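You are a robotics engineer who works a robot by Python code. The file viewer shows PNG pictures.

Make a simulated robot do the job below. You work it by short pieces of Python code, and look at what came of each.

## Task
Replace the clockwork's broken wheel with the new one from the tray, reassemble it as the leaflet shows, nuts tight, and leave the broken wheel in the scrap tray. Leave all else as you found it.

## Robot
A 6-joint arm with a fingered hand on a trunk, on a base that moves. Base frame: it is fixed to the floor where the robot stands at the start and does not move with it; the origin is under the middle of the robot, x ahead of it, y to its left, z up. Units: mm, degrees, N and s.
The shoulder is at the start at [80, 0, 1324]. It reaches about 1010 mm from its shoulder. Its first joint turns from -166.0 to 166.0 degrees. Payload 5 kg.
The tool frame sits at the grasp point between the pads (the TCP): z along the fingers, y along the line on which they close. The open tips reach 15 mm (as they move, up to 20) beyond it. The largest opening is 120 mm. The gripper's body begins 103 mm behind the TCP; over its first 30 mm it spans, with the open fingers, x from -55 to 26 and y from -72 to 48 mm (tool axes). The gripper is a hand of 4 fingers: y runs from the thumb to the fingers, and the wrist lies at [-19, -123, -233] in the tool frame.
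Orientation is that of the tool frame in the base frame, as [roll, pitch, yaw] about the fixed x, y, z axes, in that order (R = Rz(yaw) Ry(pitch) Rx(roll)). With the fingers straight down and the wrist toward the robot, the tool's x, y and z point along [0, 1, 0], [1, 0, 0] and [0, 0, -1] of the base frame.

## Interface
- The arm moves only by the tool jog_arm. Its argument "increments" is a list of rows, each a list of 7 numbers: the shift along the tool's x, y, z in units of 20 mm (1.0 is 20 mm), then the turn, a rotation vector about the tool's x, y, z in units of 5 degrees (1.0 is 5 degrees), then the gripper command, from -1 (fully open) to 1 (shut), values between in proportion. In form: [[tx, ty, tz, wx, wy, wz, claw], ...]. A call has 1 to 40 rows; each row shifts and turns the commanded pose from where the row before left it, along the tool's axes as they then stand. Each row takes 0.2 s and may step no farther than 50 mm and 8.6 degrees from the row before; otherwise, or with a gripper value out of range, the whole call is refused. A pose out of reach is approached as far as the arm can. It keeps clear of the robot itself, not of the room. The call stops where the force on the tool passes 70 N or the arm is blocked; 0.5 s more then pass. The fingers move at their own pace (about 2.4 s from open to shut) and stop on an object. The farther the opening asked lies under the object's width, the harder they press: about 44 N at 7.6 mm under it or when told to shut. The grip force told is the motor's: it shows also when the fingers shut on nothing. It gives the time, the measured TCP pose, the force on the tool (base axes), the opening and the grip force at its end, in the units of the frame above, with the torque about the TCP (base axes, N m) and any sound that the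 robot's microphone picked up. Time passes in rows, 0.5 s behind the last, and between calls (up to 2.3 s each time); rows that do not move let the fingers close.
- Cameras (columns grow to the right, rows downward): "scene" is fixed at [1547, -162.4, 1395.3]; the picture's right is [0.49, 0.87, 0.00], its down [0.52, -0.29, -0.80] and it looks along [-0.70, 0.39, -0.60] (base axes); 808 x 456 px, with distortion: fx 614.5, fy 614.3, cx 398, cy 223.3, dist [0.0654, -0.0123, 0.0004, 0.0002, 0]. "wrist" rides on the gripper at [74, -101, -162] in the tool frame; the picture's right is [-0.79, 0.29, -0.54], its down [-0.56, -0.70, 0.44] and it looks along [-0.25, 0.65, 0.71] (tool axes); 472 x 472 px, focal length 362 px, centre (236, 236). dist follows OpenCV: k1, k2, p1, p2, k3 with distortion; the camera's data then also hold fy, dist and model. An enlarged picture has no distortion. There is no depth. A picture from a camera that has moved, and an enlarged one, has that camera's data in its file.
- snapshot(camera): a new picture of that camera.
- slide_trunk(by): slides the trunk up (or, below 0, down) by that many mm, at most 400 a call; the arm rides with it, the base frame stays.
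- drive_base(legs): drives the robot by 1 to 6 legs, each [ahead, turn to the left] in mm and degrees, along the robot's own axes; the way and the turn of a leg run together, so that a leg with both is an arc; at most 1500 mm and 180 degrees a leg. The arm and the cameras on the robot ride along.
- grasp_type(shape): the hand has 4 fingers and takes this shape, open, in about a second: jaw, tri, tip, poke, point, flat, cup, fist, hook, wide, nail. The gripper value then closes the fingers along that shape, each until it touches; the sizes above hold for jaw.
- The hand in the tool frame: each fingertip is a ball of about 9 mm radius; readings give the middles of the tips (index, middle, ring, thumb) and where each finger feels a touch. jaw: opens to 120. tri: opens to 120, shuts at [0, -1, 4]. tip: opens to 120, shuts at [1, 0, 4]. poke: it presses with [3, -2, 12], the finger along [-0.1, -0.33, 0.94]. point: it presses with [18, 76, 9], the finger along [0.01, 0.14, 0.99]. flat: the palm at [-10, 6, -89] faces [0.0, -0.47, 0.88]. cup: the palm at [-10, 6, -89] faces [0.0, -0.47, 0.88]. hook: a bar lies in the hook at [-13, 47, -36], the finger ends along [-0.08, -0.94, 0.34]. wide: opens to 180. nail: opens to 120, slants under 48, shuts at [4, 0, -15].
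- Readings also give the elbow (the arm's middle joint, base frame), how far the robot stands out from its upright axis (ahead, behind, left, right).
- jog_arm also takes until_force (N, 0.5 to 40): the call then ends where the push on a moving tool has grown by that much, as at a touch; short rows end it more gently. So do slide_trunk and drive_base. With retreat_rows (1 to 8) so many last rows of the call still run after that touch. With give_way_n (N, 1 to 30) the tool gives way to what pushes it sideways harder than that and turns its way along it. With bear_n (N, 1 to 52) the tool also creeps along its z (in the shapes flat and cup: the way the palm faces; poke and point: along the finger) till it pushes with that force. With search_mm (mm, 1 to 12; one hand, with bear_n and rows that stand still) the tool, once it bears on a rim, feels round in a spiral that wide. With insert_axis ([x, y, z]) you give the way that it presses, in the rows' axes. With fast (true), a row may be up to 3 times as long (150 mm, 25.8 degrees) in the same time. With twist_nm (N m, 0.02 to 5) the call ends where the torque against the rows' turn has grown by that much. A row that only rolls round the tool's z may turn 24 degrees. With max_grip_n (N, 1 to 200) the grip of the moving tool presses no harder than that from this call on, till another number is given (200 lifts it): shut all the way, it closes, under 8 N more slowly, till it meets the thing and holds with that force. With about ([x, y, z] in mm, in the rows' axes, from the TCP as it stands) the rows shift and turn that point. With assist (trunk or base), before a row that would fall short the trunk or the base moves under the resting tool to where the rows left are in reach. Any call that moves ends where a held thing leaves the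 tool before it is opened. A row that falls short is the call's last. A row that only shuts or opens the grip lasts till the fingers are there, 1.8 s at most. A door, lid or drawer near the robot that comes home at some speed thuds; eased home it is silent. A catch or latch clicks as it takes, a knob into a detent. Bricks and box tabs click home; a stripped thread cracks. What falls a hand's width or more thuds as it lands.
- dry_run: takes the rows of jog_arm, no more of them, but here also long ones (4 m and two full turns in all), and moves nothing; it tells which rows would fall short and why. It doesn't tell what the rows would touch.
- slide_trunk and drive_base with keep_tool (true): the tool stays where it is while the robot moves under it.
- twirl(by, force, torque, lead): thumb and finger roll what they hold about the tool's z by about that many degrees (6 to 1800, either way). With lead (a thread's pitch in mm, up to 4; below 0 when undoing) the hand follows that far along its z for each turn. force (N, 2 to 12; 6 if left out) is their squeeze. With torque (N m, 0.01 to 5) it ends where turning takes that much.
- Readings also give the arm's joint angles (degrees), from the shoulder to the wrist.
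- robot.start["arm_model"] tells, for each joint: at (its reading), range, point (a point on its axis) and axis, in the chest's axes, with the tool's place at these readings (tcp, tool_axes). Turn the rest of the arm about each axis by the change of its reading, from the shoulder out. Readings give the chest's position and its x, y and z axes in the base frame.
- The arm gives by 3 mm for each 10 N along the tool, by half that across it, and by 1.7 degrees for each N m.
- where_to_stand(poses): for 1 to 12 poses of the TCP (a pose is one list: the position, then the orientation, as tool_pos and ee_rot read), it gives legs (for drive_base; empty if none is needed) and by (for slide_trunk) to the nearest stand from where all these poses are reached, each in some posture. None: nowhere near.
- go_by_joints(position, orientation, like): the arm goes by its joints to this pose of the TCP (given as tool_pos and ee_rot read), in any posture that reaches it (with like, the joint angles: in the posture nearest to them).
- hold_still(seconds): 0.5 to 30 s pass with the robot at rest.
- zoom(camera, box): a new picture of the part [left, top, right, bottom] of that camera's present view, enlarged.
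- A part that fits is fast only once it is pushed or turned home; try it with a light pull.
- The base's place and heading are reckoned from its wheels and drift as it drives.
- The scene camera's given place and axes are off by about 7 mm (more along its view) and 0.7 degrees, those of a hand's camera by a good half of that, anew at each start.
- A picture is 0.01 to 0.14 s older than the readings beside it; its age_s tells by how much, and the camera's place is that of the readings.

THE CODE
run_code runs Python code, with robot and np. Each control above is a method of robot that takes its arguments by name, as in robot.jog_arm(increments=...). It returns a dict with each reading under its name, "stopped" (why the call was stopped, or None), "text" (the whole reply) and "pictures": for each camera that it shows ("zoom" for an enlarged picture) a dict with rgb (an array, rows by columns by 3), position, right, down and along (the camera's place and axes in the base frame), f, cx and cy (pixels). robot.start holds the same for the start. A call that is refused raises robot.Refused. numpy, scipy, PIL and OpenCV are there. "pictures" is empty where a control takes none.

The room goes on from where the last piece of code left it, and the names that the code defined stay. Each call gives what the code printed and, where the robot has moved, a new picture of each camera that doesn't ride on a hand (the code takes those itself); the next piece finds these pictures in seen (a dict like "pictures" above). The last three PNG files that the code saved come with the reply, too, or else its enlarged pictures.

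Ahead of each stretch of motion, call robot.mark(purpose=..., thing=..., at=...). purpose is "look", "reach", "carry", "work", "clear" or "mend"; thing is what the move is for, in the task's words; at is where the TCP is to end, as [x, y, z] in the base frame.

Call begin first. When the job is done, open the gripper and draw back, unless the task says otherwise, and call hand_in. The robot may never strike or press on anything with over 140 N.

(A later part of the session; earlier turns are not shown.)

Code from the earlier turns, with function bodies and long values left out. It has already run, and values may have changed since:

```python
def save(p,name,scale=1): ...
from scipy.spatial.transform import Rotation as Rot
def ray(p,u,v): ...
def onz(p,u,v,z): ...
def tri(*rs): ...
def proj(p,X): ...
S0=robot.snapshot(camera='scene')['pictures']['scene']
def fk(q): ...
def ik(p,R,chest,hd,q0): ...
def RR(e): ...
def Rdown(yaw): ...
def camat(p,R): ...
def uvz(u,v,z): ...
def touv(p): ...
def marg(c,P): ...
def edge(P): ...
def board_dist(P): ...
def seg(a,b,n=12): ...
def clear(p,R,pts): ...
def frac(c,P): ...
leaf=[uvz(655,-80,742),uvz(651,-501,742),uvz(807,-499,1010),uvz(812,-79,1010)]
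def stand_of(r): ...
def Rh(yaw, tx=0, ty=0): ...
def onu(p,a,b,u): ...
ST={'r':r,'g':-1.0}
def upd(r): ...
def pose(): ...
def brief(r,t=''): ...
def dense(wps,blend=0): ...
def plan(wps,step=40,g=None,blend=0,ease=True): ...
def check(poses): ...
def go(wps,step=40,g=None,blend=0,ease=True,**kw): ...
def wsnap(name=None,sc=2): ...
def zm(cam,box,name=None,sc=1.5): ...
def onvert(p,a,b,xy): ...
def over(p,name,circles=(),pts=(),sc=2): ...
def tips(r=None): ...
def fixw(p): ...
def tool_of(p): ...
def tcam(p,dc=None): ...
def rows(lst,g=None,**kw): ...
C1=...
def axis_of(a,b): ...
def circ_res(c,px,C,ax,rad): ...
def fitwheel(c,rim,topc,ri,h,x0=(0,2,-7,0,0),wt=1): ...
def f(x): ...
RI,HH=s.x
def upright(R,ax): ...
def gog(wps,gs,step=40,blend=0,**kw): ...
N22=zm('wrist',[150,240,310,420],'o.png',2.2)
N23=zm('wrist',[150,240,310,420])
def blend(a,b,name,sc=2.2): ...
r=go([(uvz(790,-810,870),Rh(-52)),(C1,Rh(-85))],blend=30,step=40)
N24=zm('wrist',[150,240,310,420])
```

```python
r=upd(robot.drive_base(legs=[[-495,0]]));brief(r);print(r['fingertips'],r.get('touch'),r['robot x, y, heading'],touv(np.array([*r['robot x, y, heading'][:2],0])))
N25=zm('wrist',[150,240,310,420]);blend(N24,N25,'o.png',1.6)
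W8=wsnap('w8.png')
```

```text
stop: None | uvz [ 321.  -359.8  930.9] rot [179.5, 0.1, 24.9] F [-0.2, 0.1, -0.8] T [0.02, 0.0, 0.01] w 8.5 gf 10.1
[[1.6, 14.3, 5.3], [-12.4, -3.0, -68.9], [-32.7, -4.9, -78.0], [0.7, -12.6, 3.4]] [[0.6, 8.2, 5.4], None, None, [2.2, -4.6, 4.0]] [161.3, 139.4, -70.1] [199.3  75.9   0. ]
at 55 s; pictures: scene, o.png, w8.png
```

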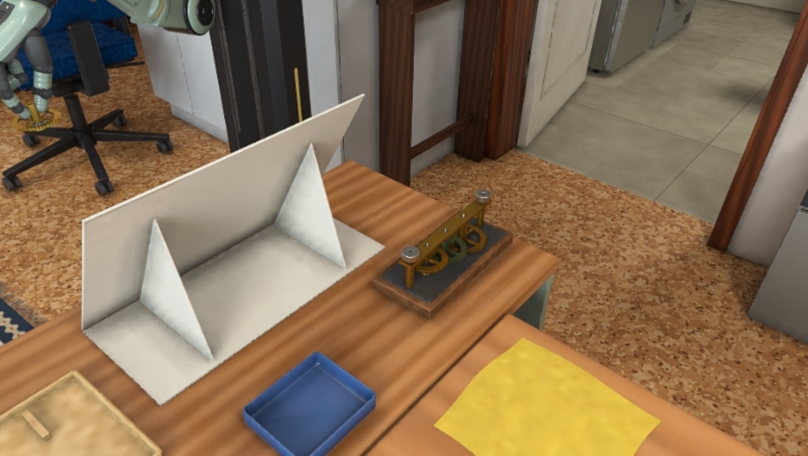

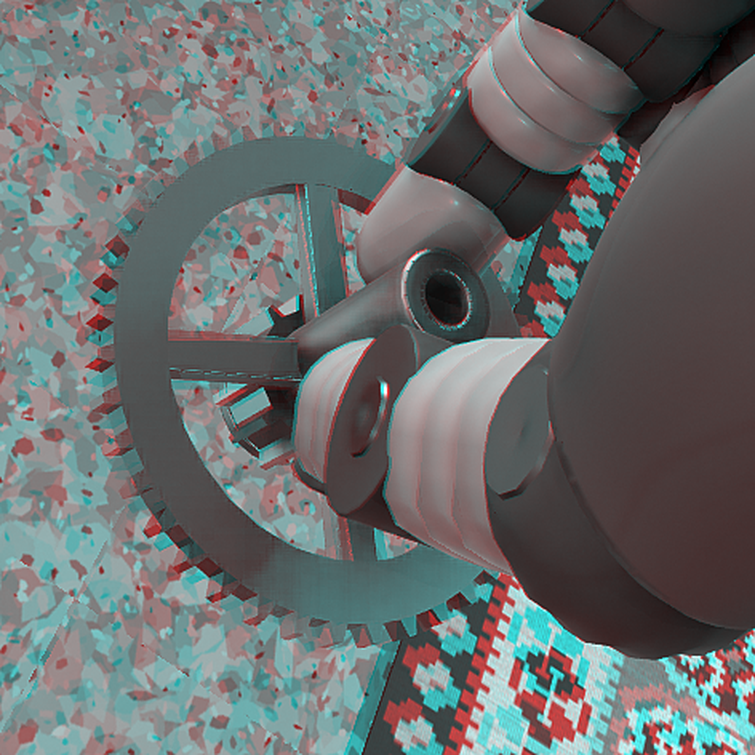

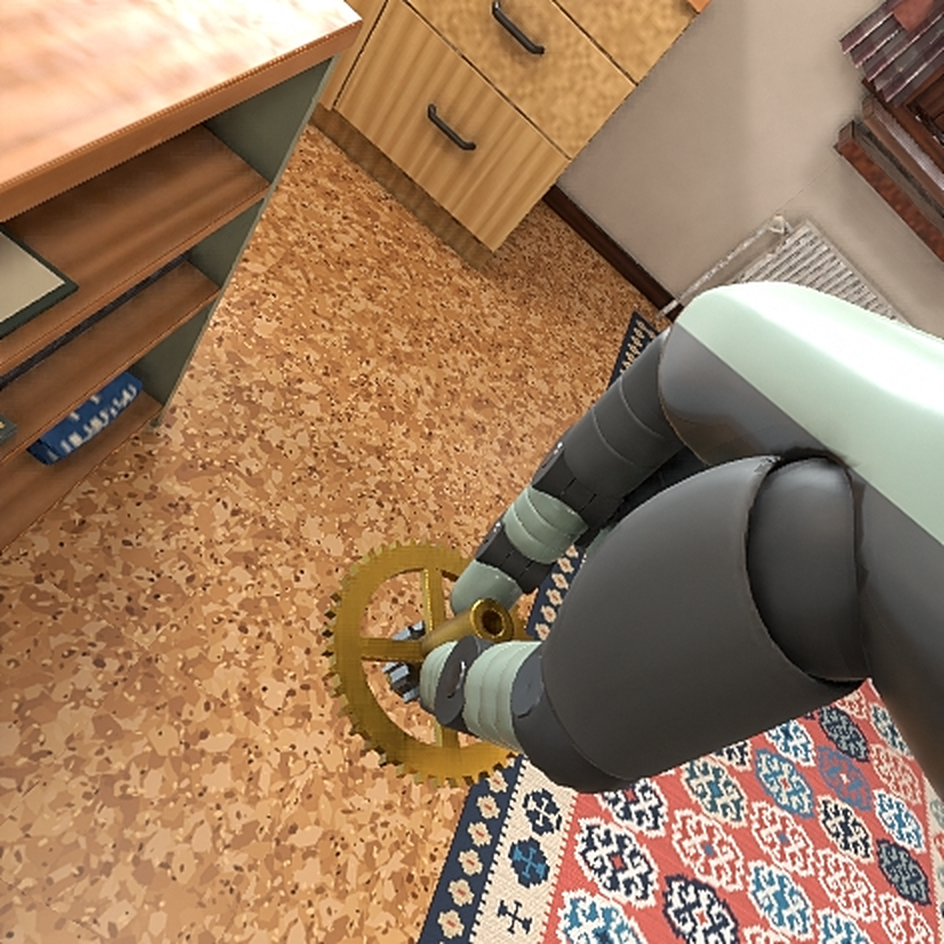

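```python
print('desk front',touv(onz(fixw(W8),0,187/2,742)),touv(onz(fixw(W8),360/2,20/2,742)))
print(proj(S0,pose()[0]))
ZH=zm('scene',[0,60,120,150]);over(ZH,'o.png',[(t,9) for t in tips()[::3]],[pose()[0]],sc=1.2)
```

```text
desk front [ 605.1 -528.9  742. ] [ 601.1 -950.9  742. ]
[ 28.8 108.1]
at 55 s; pictures: o.png
```

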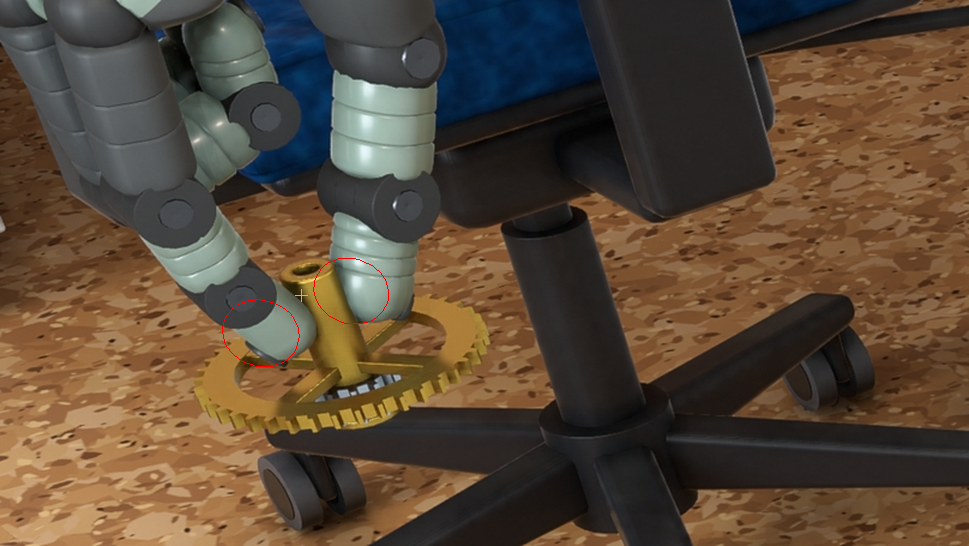

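```python
r=upd(robot.drive_base(legs=[[-640,-90],[-400,0]]));brief(r);print(r['fingertips'],r.get('touch'),r['robot x, y, heading'],touv(np.array([*r['robot x, y, heading'][:2],0])))
W9=wsnap('w9.png')
```

```text
stop: None | uvz [587.7 341.8 930.8] rot [179.6, 0.1, -69.2] F [-0.6, 0.1, -0.5] T [0.03, -0.05, 0.02] w 8.5 gf 10.3
[[2.4, 12.3, 4.4], [-12.4, -3.0, -68.9], [-32.7, -4.9, -78.0], [-0.4, -13.4, 3.0]] [[0.3, 7.8, 6.1], None, None, [1.0, -5.3, 4.3]] [821.8, 756.0, -164.1] [1031.   429.6    0. ]
at 63 s; pictures: scene, w9.png
```

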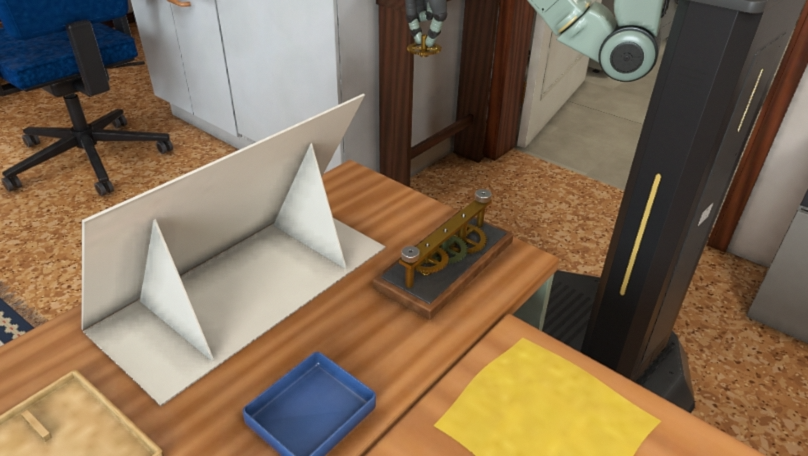

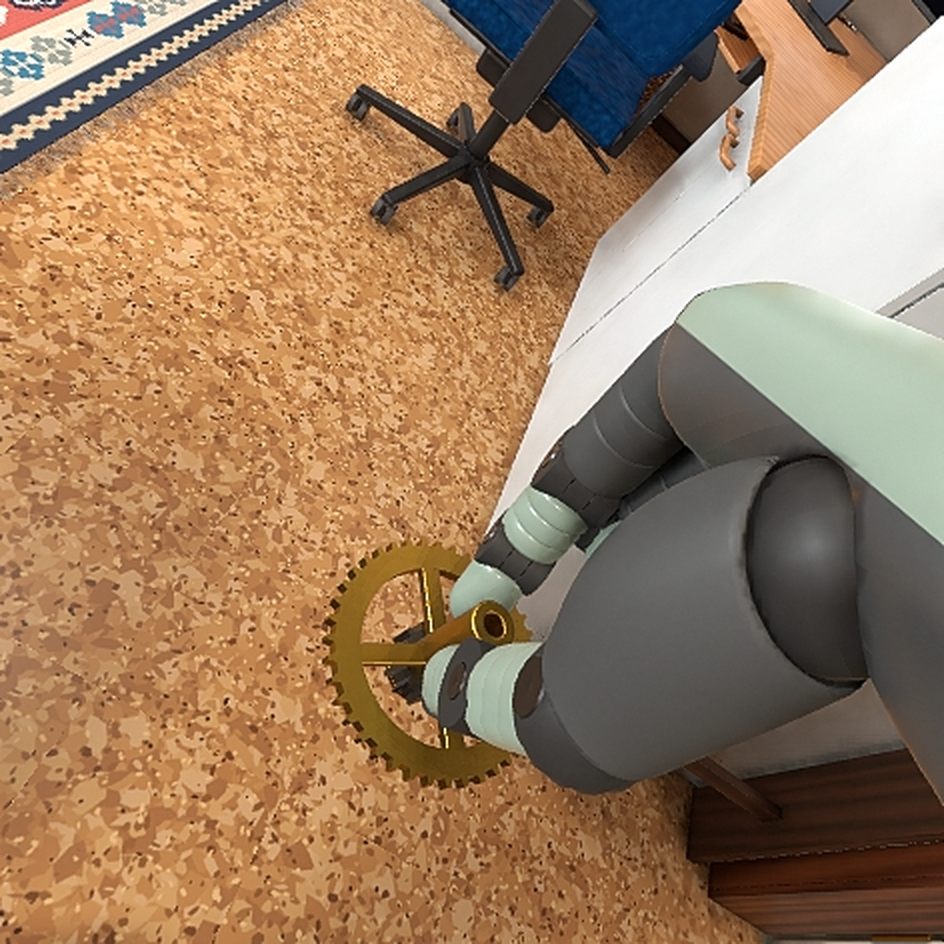

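```python
print(r['text'])
ZH=zm('scene',[380,0,470,70]);over(ZH,'o.png',[(t,8.3) for t in tips()[::3]],[pose()[0]],sc=1.2)
ZB=zm('scene',[500,230,760,440],'zb.png',1.6)
print(tri(ray(S0,104,193),ray(fixw(W9),378/2,220/2)),tri(ray(S0,10,188),ray(fixw(W9),353/2,115/2)))
print('chair',touv(onz(S0,104,195,0)),touv(onz(fixw(W9),380/2,223/2,0)),touv(onz(S0,10,190,0)),touv(onz(fixw(W9),355/2,118/2,0)))
```

```text
time: 62.5
tool_pos: [435.3, 522.0, 930.8]
ee_rot: [179.6, 0.1, -69.2]
wrist_force: [-0.6, 0.1, -0.5]
ft_torque: [0.03, -0.05, 0.02]
width: 8.5
finger_force: 10.3
shape: tip
fingertips: [[2.4, 12.3, 4.4], [-12.4, -3.0, -68.9], [-32.7, -4.9, -78.0], [-0.4, -13.4, 3.0]]
touch: [[0.3, 7.8, 6.1], -, -, [1.0, -5.3, 4.3]]
joint angles: [-21.3, -10.9, 0.0, 140.4, -9.9, -93.1, 12.5]
elbow: [774.7, 757.4, 972.7]
trunk travel left (down, up): [-663.0, 177.0]
robot x, y, heading: [821.8, 756.0, -164.1]
stands out: [487.0, 296.0, 338.0, 338.0]
chest position: [819.3, 754.4, 1383.5]
chest axes: [[-0.9618, -0.2737, -0.0013], [0.2737, -0.9618, -0.0001], [-0.0013, -0.0004, 1.0]]
cut short: leg 1
(array([-902.7, -163.4,  -43.5]), [13.8, 13.8]) (array([-1122.4,  -486.1,   -46.4]), [17.5, 17.5])
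chair [-846.2  126.1    0. ] [-816.6  170.9    0. ] [-1157.2   -95.1     0. ] [-1106.1   -44.2     0. ]
at 63 s; pictures: o.png, zb.png
```

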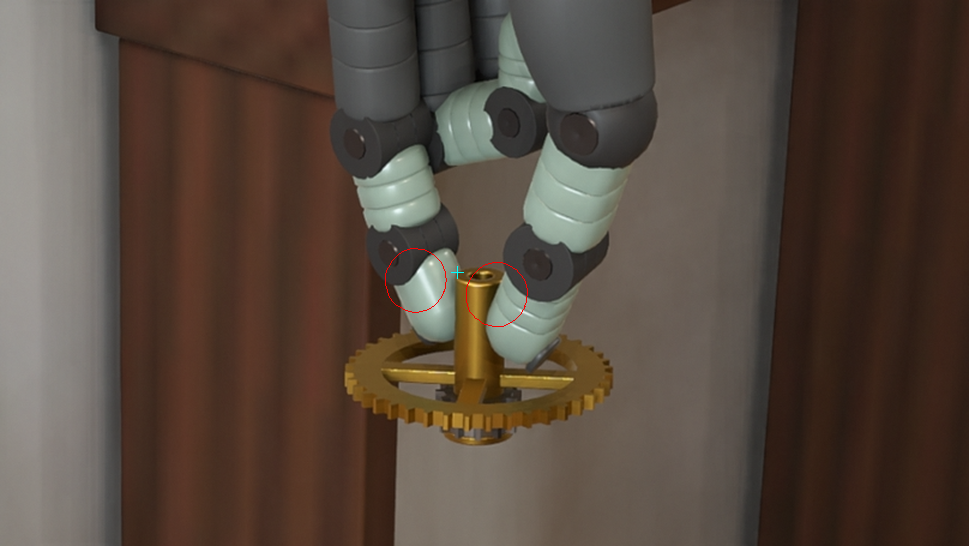

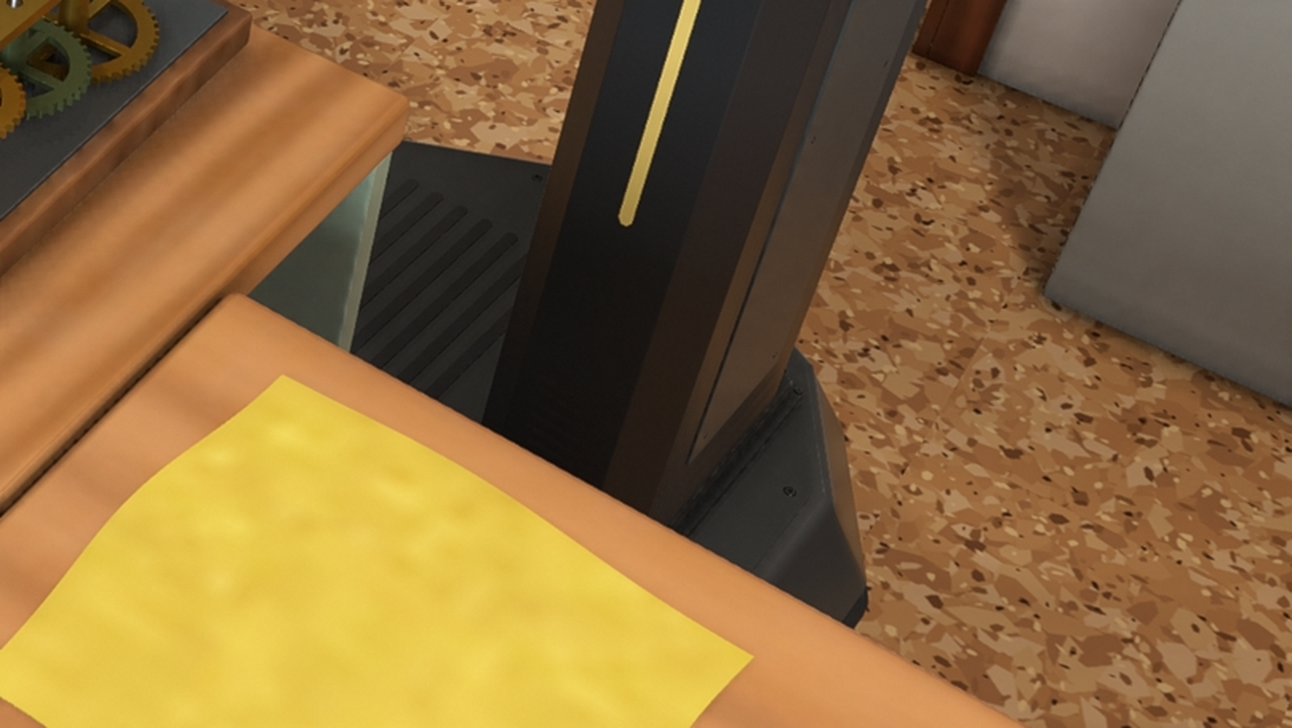

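```python
c0=np.array([821.8,756.0,0]);Rb=Rot.from_euler('z',-164.1,degrees=True).as_matrix()
for z in (80,150,220,290):
    print(z,[ (Rb.T@(onz(ZB,a/1.6,b/1.6,z)-c0))[:2].round() for a,b in [(400,140),(550,165),(797,348),(812,365),(835,503),(866,590),(860,625),(765,575)]])
def st2(r):
    if r.get('legs') is None: return None
    x,y,h=821.8,756.0,-164.1
    for a,t in r['legs']:
        x+=a*np.cos(np.radians(h+t/2));y+=a*np.sin(np.radians(h+t/2));h+=t
    return np.r_[touv(np.array([x,y,0]))[:2],h-20],r['legs']
for P,yaw in [(uvz(1000,-386,800),-90),(uvz(1000,-450,800),-90),(uvz(1000,-500,800),-90),(uvz(900,-500,850),-90),(uvz(1100,-520,800),-90)]:
    print(st2(robot.where_to_stand(poses=[list(P)+[180,0,110+yaw]])))
```

```text
80 [array([ 258., -360.]), array([ 141., -427.]), array([-124., -366.]), array([-142., -357.]), array([-219., -230.]), array([-271., -168.]), array([-281., -134.]), array([-212., -128.])]
150 [array([ 221., -283.]), array([ 109., -346.]), array([-141., -289.]), array([-158., -280.]), array([-231., -161.]), array([-280., -101.]), array([-290.,  -69.]), array([-224.,  -63.])]
220 [array([ 183., -206.]), array([  78., -266.]), array([-159., -212.]), array([-174., -204.]), array([-243.,  -91.]), array([-290.,  -35.]), array([-299.,   -5.]), array([-237.,    1.])]
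290 [array([ 146., -130.]), array([  47., -186.]), array([-176., -135.]), array([-190., -127.]), array([-255.,  -21.]), array([-299.,   32.]), array([-308.,   60.]), array([-249.,   65.])]
(array([1389. ,  178.1, -184.1]), [[0.0, -31.0], [-437.3, 0.0], [0.0, 31.0]])
(array([1389. ,  178.1, -184.1]), [[0.0, -31.0], [-437.3, 0.0], [0.0, 31.0]])
(array([1458.5,   98.1, -169.1]), [[0.0, -33.7], [-540.8, 0.0], [0.0, 48.7]])
None
(array([1458.5,   98.1, -184.1]), [[0.0, -33.7], [-540.8, 0.0], [0.0, 33.7]])
at 63 s; pictures: scene
```

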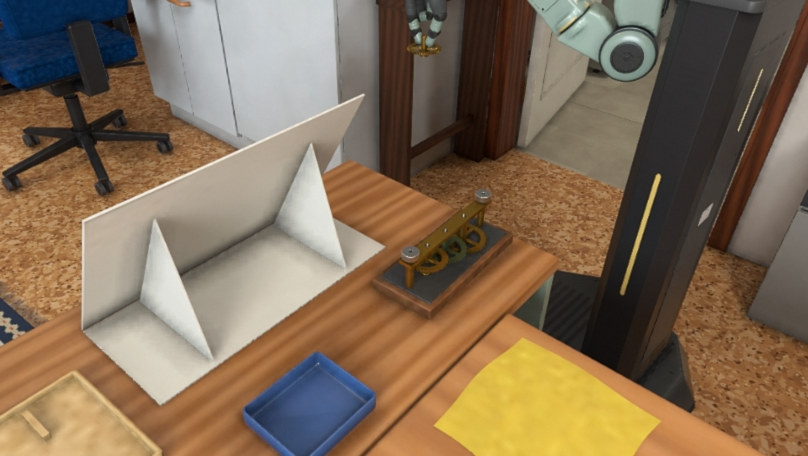

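```python
ch0=np.array(ST['r']['chest position']);hd=ST['r']['robot x, y, heading'][2]
tg3=[('nutA',uvz(962,-147,830),((-150,0),(-120,0),(-90,0))),('nutB',uvz(958,46,830),((-150,0),(-120,0),(-90,0),(-60,0))),('w1up',uvz(961,-108,880),((-120,0),(-90,0))),('bridge',uvz(960,-50,815),((-180,0),)),('bridgeup',uvz(960,-50,850),((-180,0),)),
 ('scrap',uvz(1000,-386,795),((-90,0),(-90,-10),(-90,-20))),('Q',uvz(1035,-250,790),((-120,0),(-90,0))),('Q2',uvz(945,-250,790),((-120,0),(-90,0))),('P',uvz(778,15,760),((-90,0),(-120,0))),('Pn',uvz(850,15,760),((-90,0),(-120,0))),('R',uvz(1050,-50,760),((-180,0),))]
for dz in (-80,0,60,110):
    s=f'dz {dz}\n'
    for n,p,ys in tg3:
        s+='  '+n
        for yaw,t in ys:
            R=Rh(yaw,t);q,e,pts=ik(p,R,ch0+[0,0,dz],hd,[-90,30,0,70,0,-70,0])
            s+=f' {yaw},{t}:{clear(p,R,pts):.0f}(j{q[0]:.0f},e{q[3]:.0f},w{q[5]:.0f})' if e<1 else f' {yaw},{t}:X'
    print(s)
```

```text
dz -80
  nutA -150,0:94(j-107,e94,w-101) -120,0:89(j-101,e103,w-89) -90,0:78(j-93,e105,w-84)  nutB -150,0:141(j-113,e127,w-112) -120,0:134(j-105,e134,w-96) -90,0:128(j-92,e136,w-89) -60,0:125(j-81,e131,w-97)  w1up -120,0:70(j-102,e115,w-99) -90,0:68(j-93,e117,w-94)  bridge -180,0:X  bridgeup -180,0:X  scrap -90,0:116(j-97,e14,w-39) -90,-10:107(j-97,e42,w-42) -90,-20:109(j-97,e51,w-33)  Q -120,0:173(j-107,e73,w-77) -90,0:142(j-101,e78,w-70)  Q2 -120,0:96(j-98,e77,w-75) -90,0:60(j-92,e79,w-70)  P -90,0:30(j-62,e115,w-81) -120,0:38(j-72,e119,w-77)  Pn -90,0:64(j-73,e120,w-78) -120,0:71(j-84,e121,w-78)  R -180,0:X
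dz 0
  nutA -150,0:94(j-107,e84,w-91) -120,0:89(j-101,e94,w-78) -90,0:78(j-93,e96,w-71)  nutB -150,0:141(j-113,e117,w-101) -120,0:134(j-105,e124,w-82) -90,0:128(j-92,e125,w-74) -60,0:125(j-81,e121,w-83)  w1up -120,0:70(j-102,e107,w-87) -90,0:68(j-93,e109,w-81)  bridge -180,0:111(j-110,e89,w-111)  bridgeup -180,0:X  scrap -90,0:X -90,-10:X -90,-20:110(j-97,e19,w-11)  Q -120,0:173(j-107,e60,w-65) -90,0:142(j-101,e66,w-57)  Q2 -120,0:96(j-98,e64,w-63) -90,0:60(j-92,e67,w-57)  P -90,0:30(j-62,e104,w-68) -120,0:38(j-72,e107,w-63)  Pn -90,0:64(j-73,e108,w-65) -120,0:71(j-84,e110,w-65)  R -180,0:215(j-120,e73,w-108)
dz 60
  nutA -150,0:94(j-107,e75,w-83) -120,0:89(j-101,e85,w-69) -90,0:78(j-93,e87,w-61)  nutB -150,0:141(j-113,e108,w-92) -120,0:134(j-105,e115,w-73) -90,0:128(j-92,e116,w-63) -60,0:125(j-81,e112,w-74)  w1up -120,0:70(j-102,e100,w-78) -90,0:68(j-93,e102,w-71)  bridge -180,0:111(j-110,e80,w-103)  bridgeup -180,0:96(j-110,e85,w-108)  scrap -90,0:X -90,-10:X -90,-20:X  Q -120,0:173(j-107,e46,w-54) -90,0:144(j-101,e52,w-45)  Q2 -120,0:96(j-98,e51,w-52) -90,0:60(j-92,e54,w-46)  P -90,0:30(j-62,e93,w-59) -120,0:38(j-72,e97,w-53)  Pn -90,0:64(j-73,e98,w-55) -120,0:71(j-84,e99,w-55)  R -180,0:215(j-120,e60,w-98)
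dz 110
  nutA -150,0:94(j-107,e65,w-76) -120,0:89(j-101,e76,w-61) -90,0:78(j-93,e78,w-53)  nutB -150,0:141(j-113,e100,w-86) -120,0:134(j-105,e106,w-65) -90,0:128(j-92,e108,w-55) -60,0:125(j-81,e104,w-66)  w1up -120,0:70(j-102,e93,w-70) -90,0:68(j-93,e94,w-63)  bridge -180,0:111(j-110,e70,w-96)  bridgeup -180,0:96(j-110,e77,w-101)  scrap -90,0:X -90,-10:X -90,-20:X  Q -120,0:173(j-107,e19,w-40) -90,0:146(j-101,e35,w-33)  Q2 -120,0:96(j-98,e32,w-41) -90,0:60(j-92,e37,w-33)  P -90,0:30(j-62,e83,w-51) -120,0:38(j-72,e87,w-44)  Pn -90,0:64(j-73,e88,w-47) -120,0:71(j-84,e89,w-47)  R -180,0:215(j-120,e45,w-89)
at 63 s; pictures: none, as the robot has not moved
```

```python
robot.mark(purpose='carry',thing='new wheel',at=list(uvz(775,10,788)))
Hh=uvz(765,75,860)
rows_,poses=plan([(Hh,Rh(-105))]);check(poses[::2]+poses[-1:])
r=go([(Hh,Rh(-105))],step=35);print(r['fingertips'],r.get('touch'))
W10=wsnap('w10.png')
ZH=zm('scene',[340,70,480,220]);over(ZH,'o.png',[(t,8.3) for t in tips()[::3]],[pose()[0]],sc=1.6)
```

```text
err,clear,elbow,wrist [(0, 333, 140, -92), (0, 295, 140, -88), (0, 251, 138, -85), (0, 189, 135, -83), (0, 129, 130, -81), (0, 88, 126, -81), (0, 88, 126, -81)]
 stop: None | uvz [766.6  76.6 858.6] rot [-179.9, 0.0, 5.2] F [-0.3, 0.1, -1.6] T [0.0, -0.03, -0.05] w 9.2 gf 10.2
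[[2.4, 12.3, 4.4], [-12.4, -3.0, -68.9], [-32.7, -4.9, -78.0], [1.0, -12.6, 3.4]] [[1.1, 7.3, 3.5], None, None, [0.9, -4.9, 3.1]]
at 65 s; pictures: scene, w10.png, o.png
```

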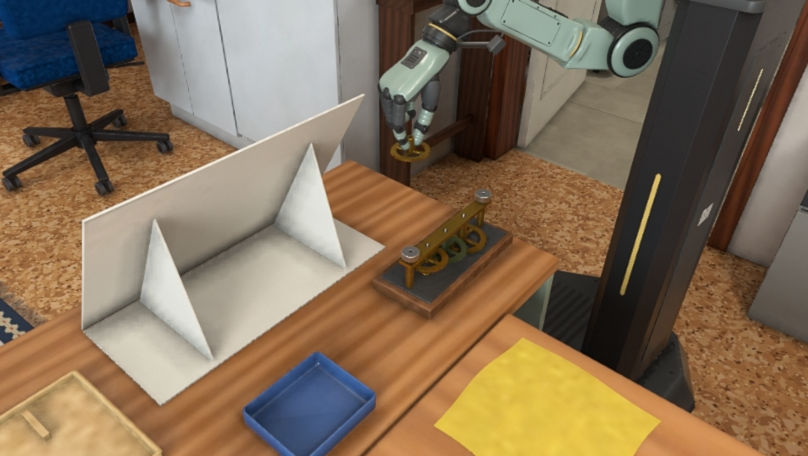

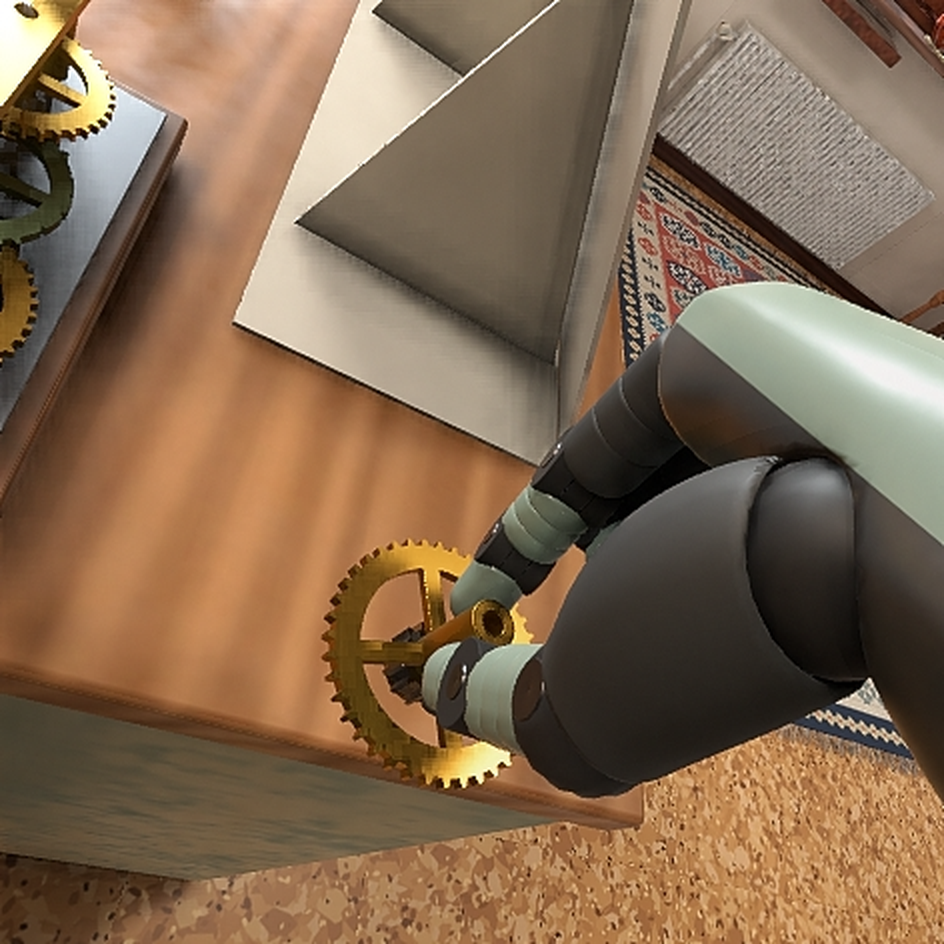

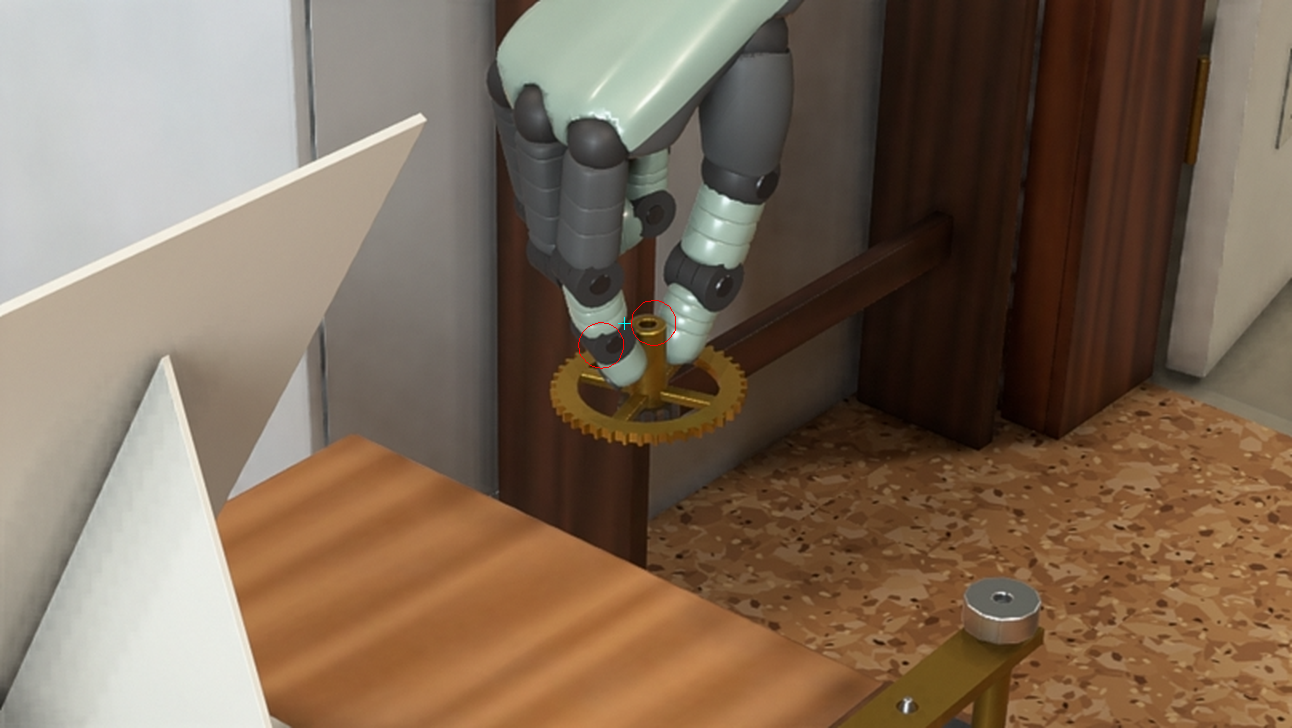

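```python
w=fixw(W10)
for n,(a,b,z) in dict(stand=(233,322,745),stand2=(535,466,745),edge=(0,660,743),edge2=(642,795,743),base=(186,122,763),pin1=(27,10,824)).items(): print(n,touv(onz(w,a/2,b/2,z)))
N26=zm('wrist',[150,240,310,420],'o.png',2.2)
```

```text
stand [847.5 -93.3 745. ]
stand2 [667.8 -89.5 745. ]
edge [877.8  80.5 743. ]
edge2 [595.5  74.7 743. ]
base [ 902.2 -185.5  763. ]
pin1 [ 954.3 -117.1  824. ]
at 65 s; pictures: o.png
```

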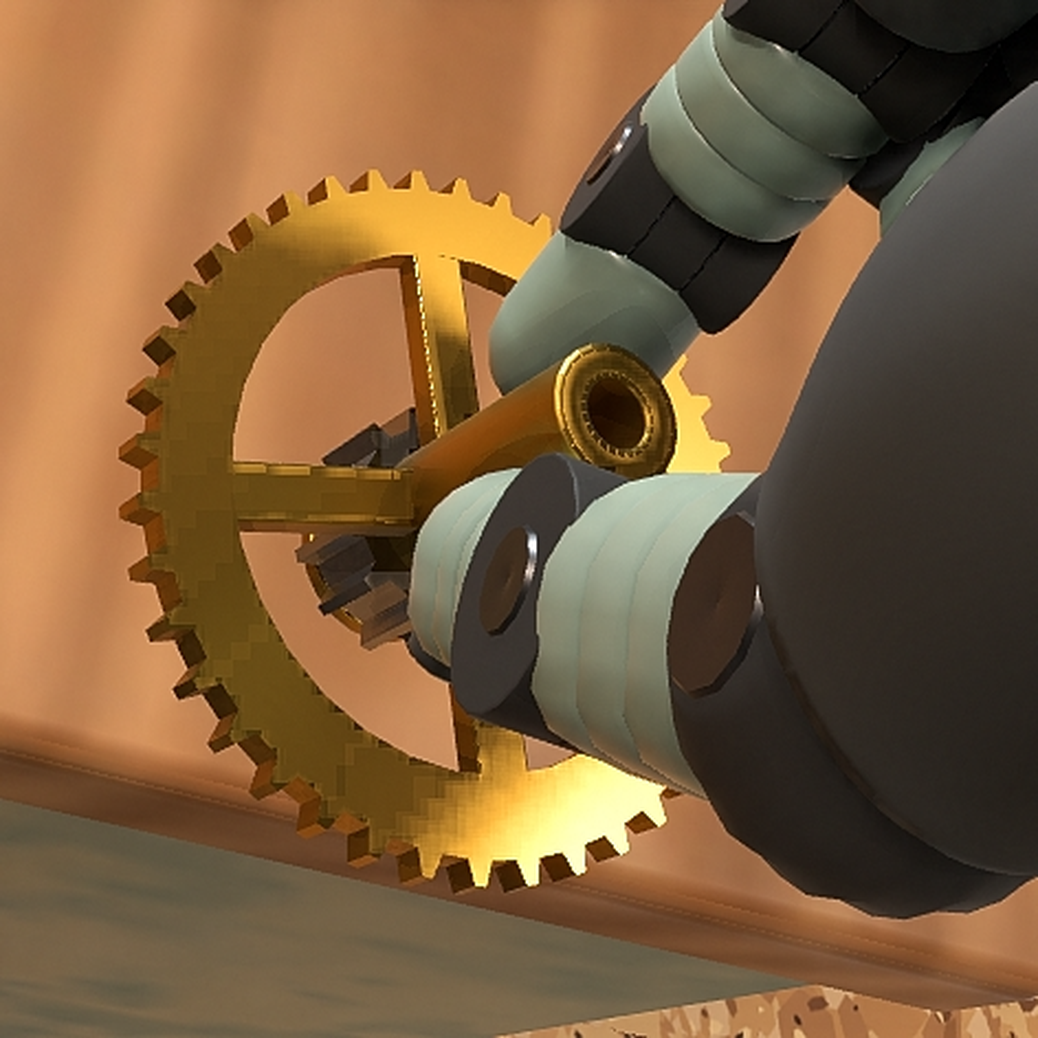

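```python
leaf=[x+uvz(-2,-11,3) for x in leaf]
rim26=np.array([(413,255),(350,268),(285,315),(245,385),(232,461),(239,531),(262,610),(305,680),(365,735),(430,765),(480,772),(527,769),(570,757),(459,258),(515,277)])/2.2
x,res=fitwheel(tcam(N26),rim26,(615/2.2,410/2.2),RI,HH);print(x,res);ax=axis_of(*x[3:5]);foot=x[:3]+49.5*ax
Ru=upright(Rh(-110),ax);Pn=uvz(772,0,743)-Ru@foot;print(touv(Pn));check([(Pn,Ru)])
r=go([(Pn+[0,0,30],Ru),(Pn+[0,0,8],Ru)],step=28,blend=10)
dn=pose()[1].T@np.array([0,0,-1.])
r=rows([dn*2]*8,until_force=2);print(r['fingertips'],r.get('touch'))
N27=zm('wrist',[150,240,310,420],'o.png',2.2)
ZH=zm('scene',[360,150,450,220],'o2.png',1.2)
```

```text
[ 0.5  3.4 -4.4 -1.2 -1.9] [-0.1  0.  -0.  -0.1 -0.2 -0.3  0.1  0.3  0.3  0.2 -0.1 -0.2 -0.1  0.
  0.  -0.2  0.1 -0.1]
[773.1   3.2 787.9]
err,clear,elbow,wrist [(0, 34, 108, -65)]
 stop: None | uvz [773.1   0.1 796.6] rot [178.1, -1.0, -0.2] F [0.6, -0.2, -1.0] T [0.02, -0.03, 0.02] w 9.3 gf 9.8
 stop: stopped in row 7: the force on the tool changed by as much as was asked; the commanded pose now lies on the row's line, as far along as the tool got | uvz [771.9   1.4 786.4] rot [178.0, -1.1, -0.3] F [-0.3, 0.7, -0.4] T [-0.04, -0.01, -0.01] w 9.6 gf 9.8
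[[2.4, 12.3, 4.4], [-12.4, -3.0, -68.9], [-32.7, -4.9, -78.0], [1.0, -12.6, 3.4]] [[1.8, 7.6, 4.1], None, None, [0.6, -5.5, 2.9]]
at 69 s; pictures: scene, o.png, o2.png
```

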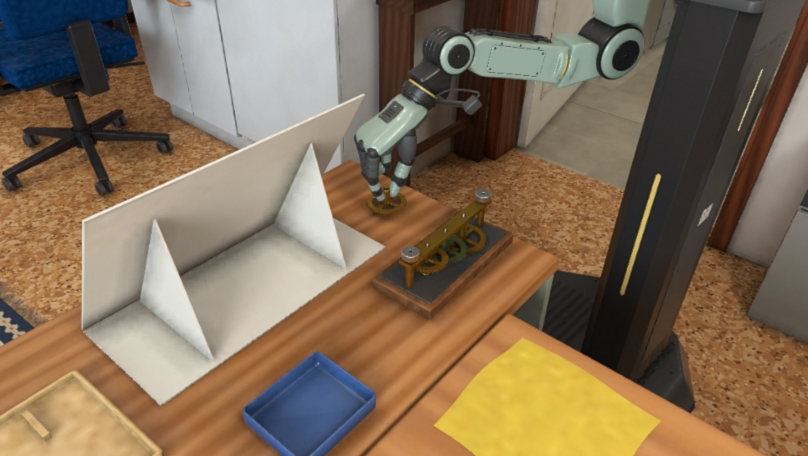

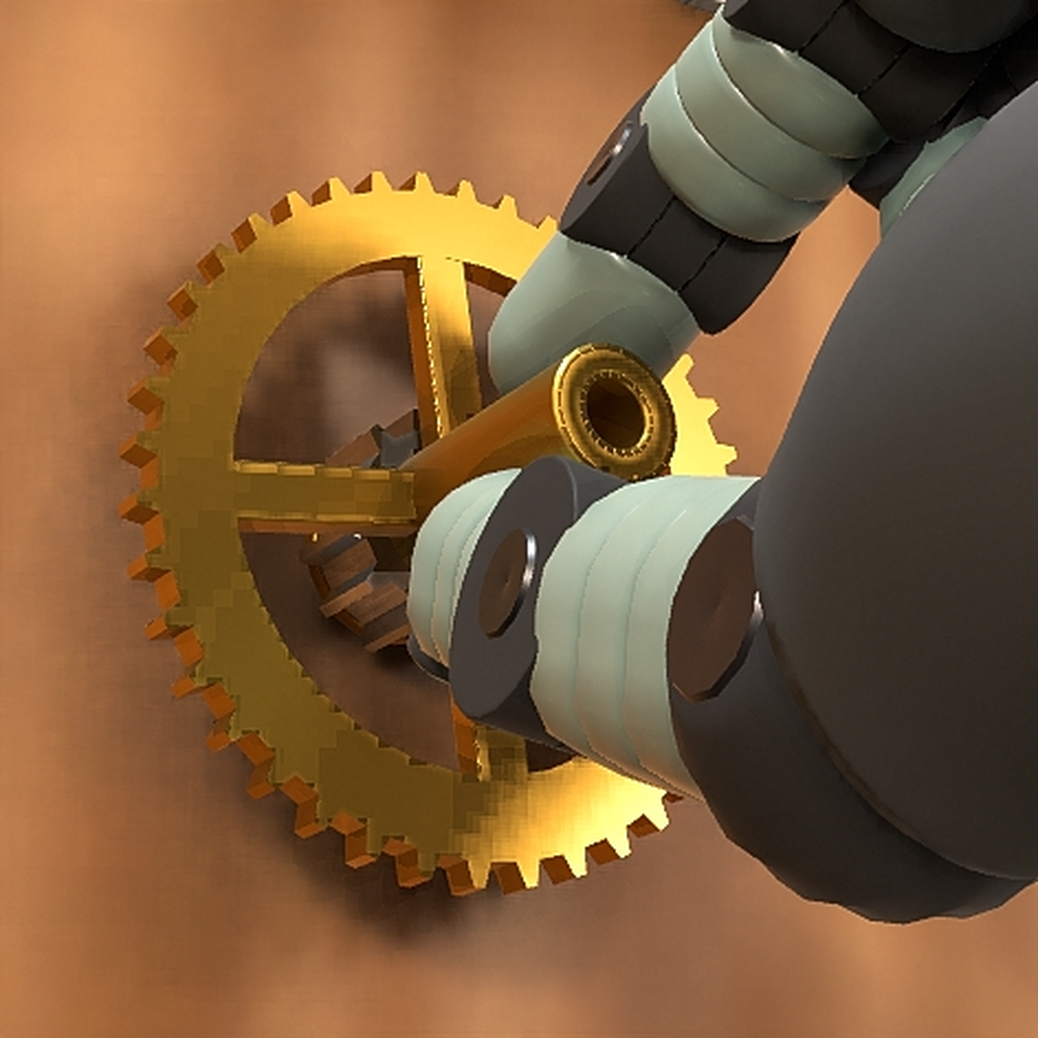

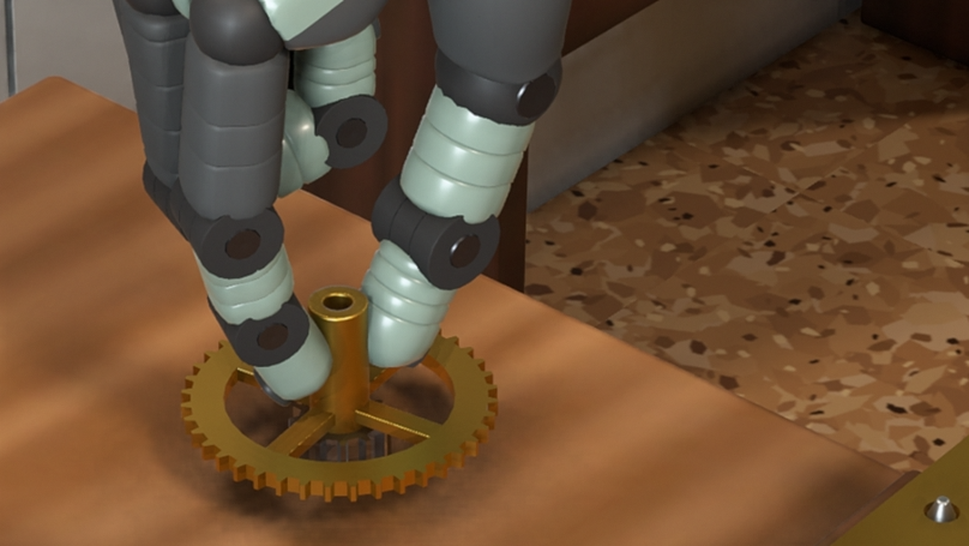

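```python
robot.mark(purpose='clear',thing='new wheel',at=list(pose()[0]+[0,0,60]))
r=rows([(0,0,0)],g=0.45)
ZH=zm('scene',[360,150,450,220],'o2.png',1.2)
print(r['fingertips'],r.get('touch'))
if not r.get('touch'):
    r=upd(robot.slide_trunk(by=60));brief(r)
W11=wsnap('w11.png')
```

```text
stop: None | uvz [771.8   1.3 786.4] rot [178.0, -1.1, -0.3] F [-0.2, 0.4, -0.1] T [-0.03, -0.01, 0.02] w 34.5 gf 0.1
[[0.8, 26.4, 4.6], [-10.3, -4.3, -58.3], [-33.2, -8.9, -65.4], [-0.1, -26.6, 2.9]] None
 stop: None | uvz [773.5   1.4 845.6] rot [178.1, -1.2, -0.3] F [-0.1, 1.1, 0.9] T [-0.03, 0.06, 0.01] w 34.5 gf 0.0
at 72 s; pictures: scene, o2.png, w11.png
```

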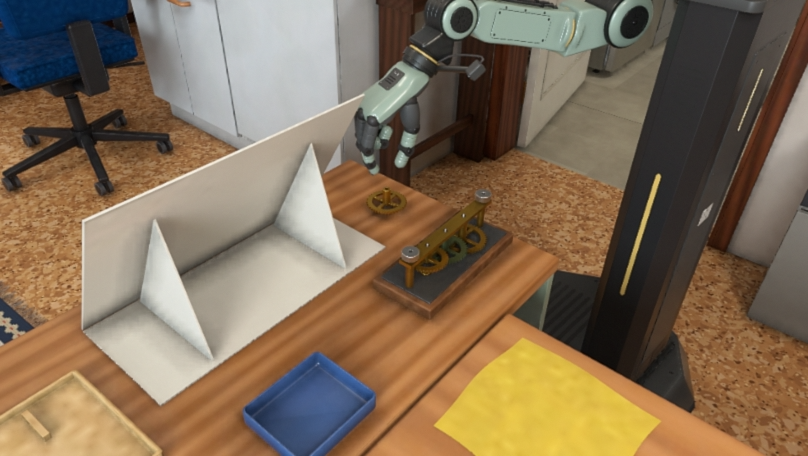

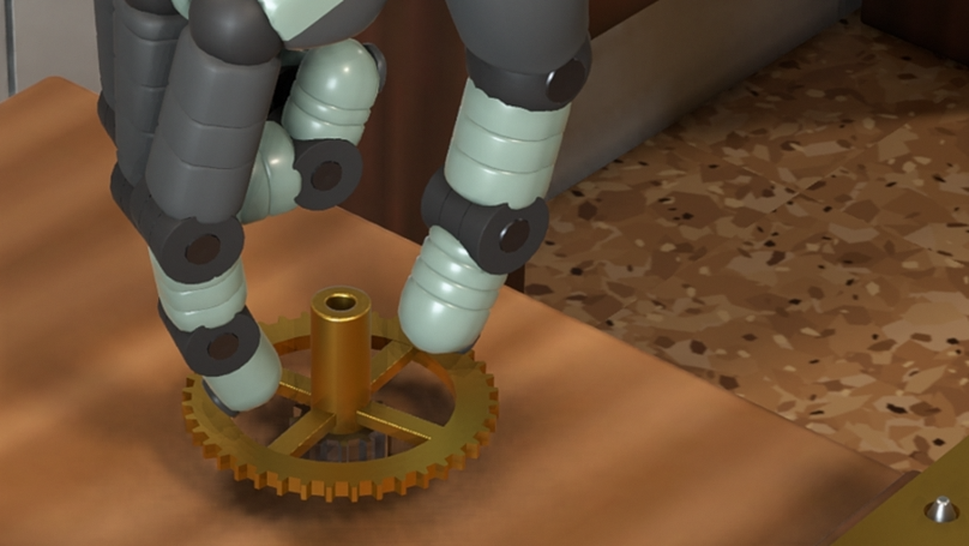

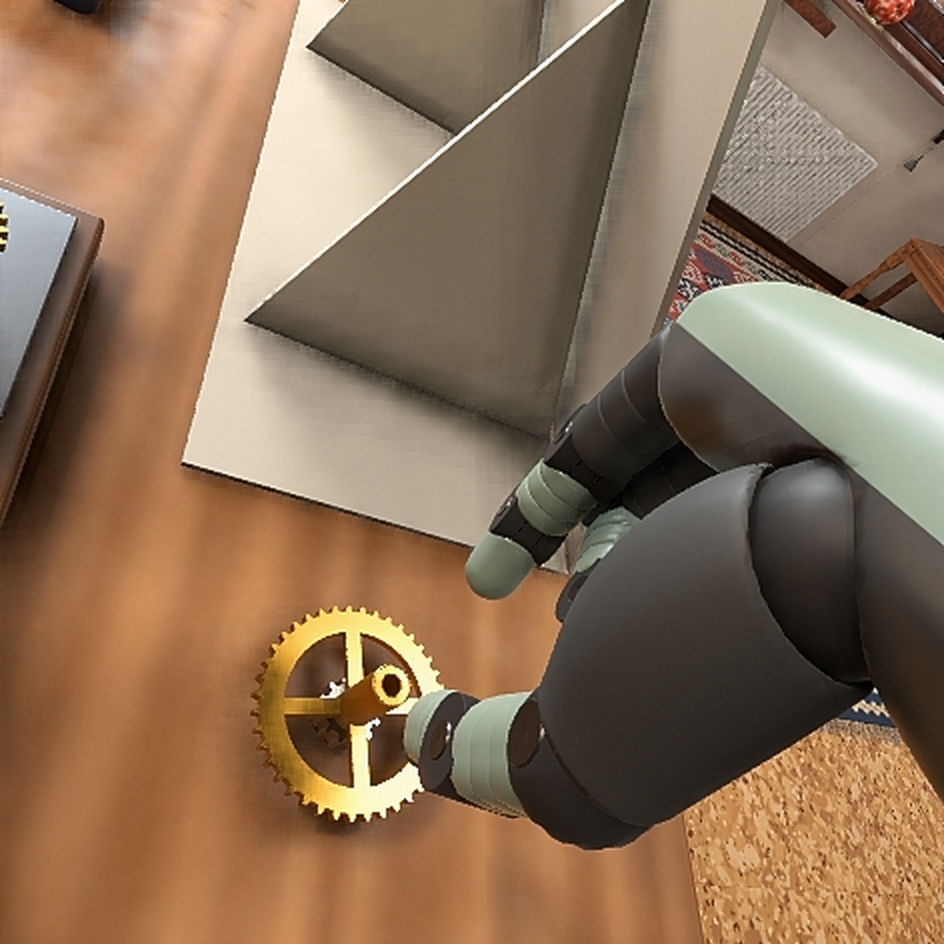

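```python
PARK_NEW=(uvz(771.9,1.3,786.4),pose()[1])
for y in (-150,-160,-170,-180): check([(uvz(953,36,865),Rh(y)),(uvz(953,36,830),Rh(y)),(uvz(957,-158,865),Rh(y))])
YB=-160
robot.mark(purpose='reach',thing='near nut',at=list(uvz(953,36,832)))
r=go([(uvz(870,20,872),Rh(-135)),(uvz(953,36,865),Rh(YB))],step=32,blend=30,g=0.3)
W12=wsnap('w12.png')
NB1=zm('wrist',[150,240,310,420],'o.png',2.2)
ZH=zm('scene',[440,150,530,220]);over(ZH,'o2.png',[(t,8.3) for t in tips()[::3]],[pose()[0]],sc=1.5);ZB1=ZH;rB1=r
print(r['fingertips'])
```

```text
err,clear,elbow,wrist [(0, 130, 112, -96), (0, 141, 107, -91), (0, 78, 78, -86)]
err,clear,elbow,wrist [(0, 132, 109, -102), (0, 143, 104, -97), (0, 80, 73, -91)]
err,clear,elbow,wrist [(0, 135, 106, -108), (0, 145, 100, -103), (0, 83, 67, -96)]
err,clear,elbow,wrist [(0, 137, 102, -113), (0, 147, 97, -109), (0, 85, 61, -100)]
 stop: None | uvz [950.9  36.5 865. ] rot [179.5, -0.1, -49.8] F [-0.2, 0.3, 0.2] T [-0.01, 0.0, 0.02] w 40.5 gf 0.1
[[-0.4, 28.4, 5.1], [-10.6, -4.2, -56.0], [-33.2, -8.9, -65.4], [0.0, -31.3, 3.1]]
at 74 s; pictures: scene, w12.png, o.png, o2.png
```

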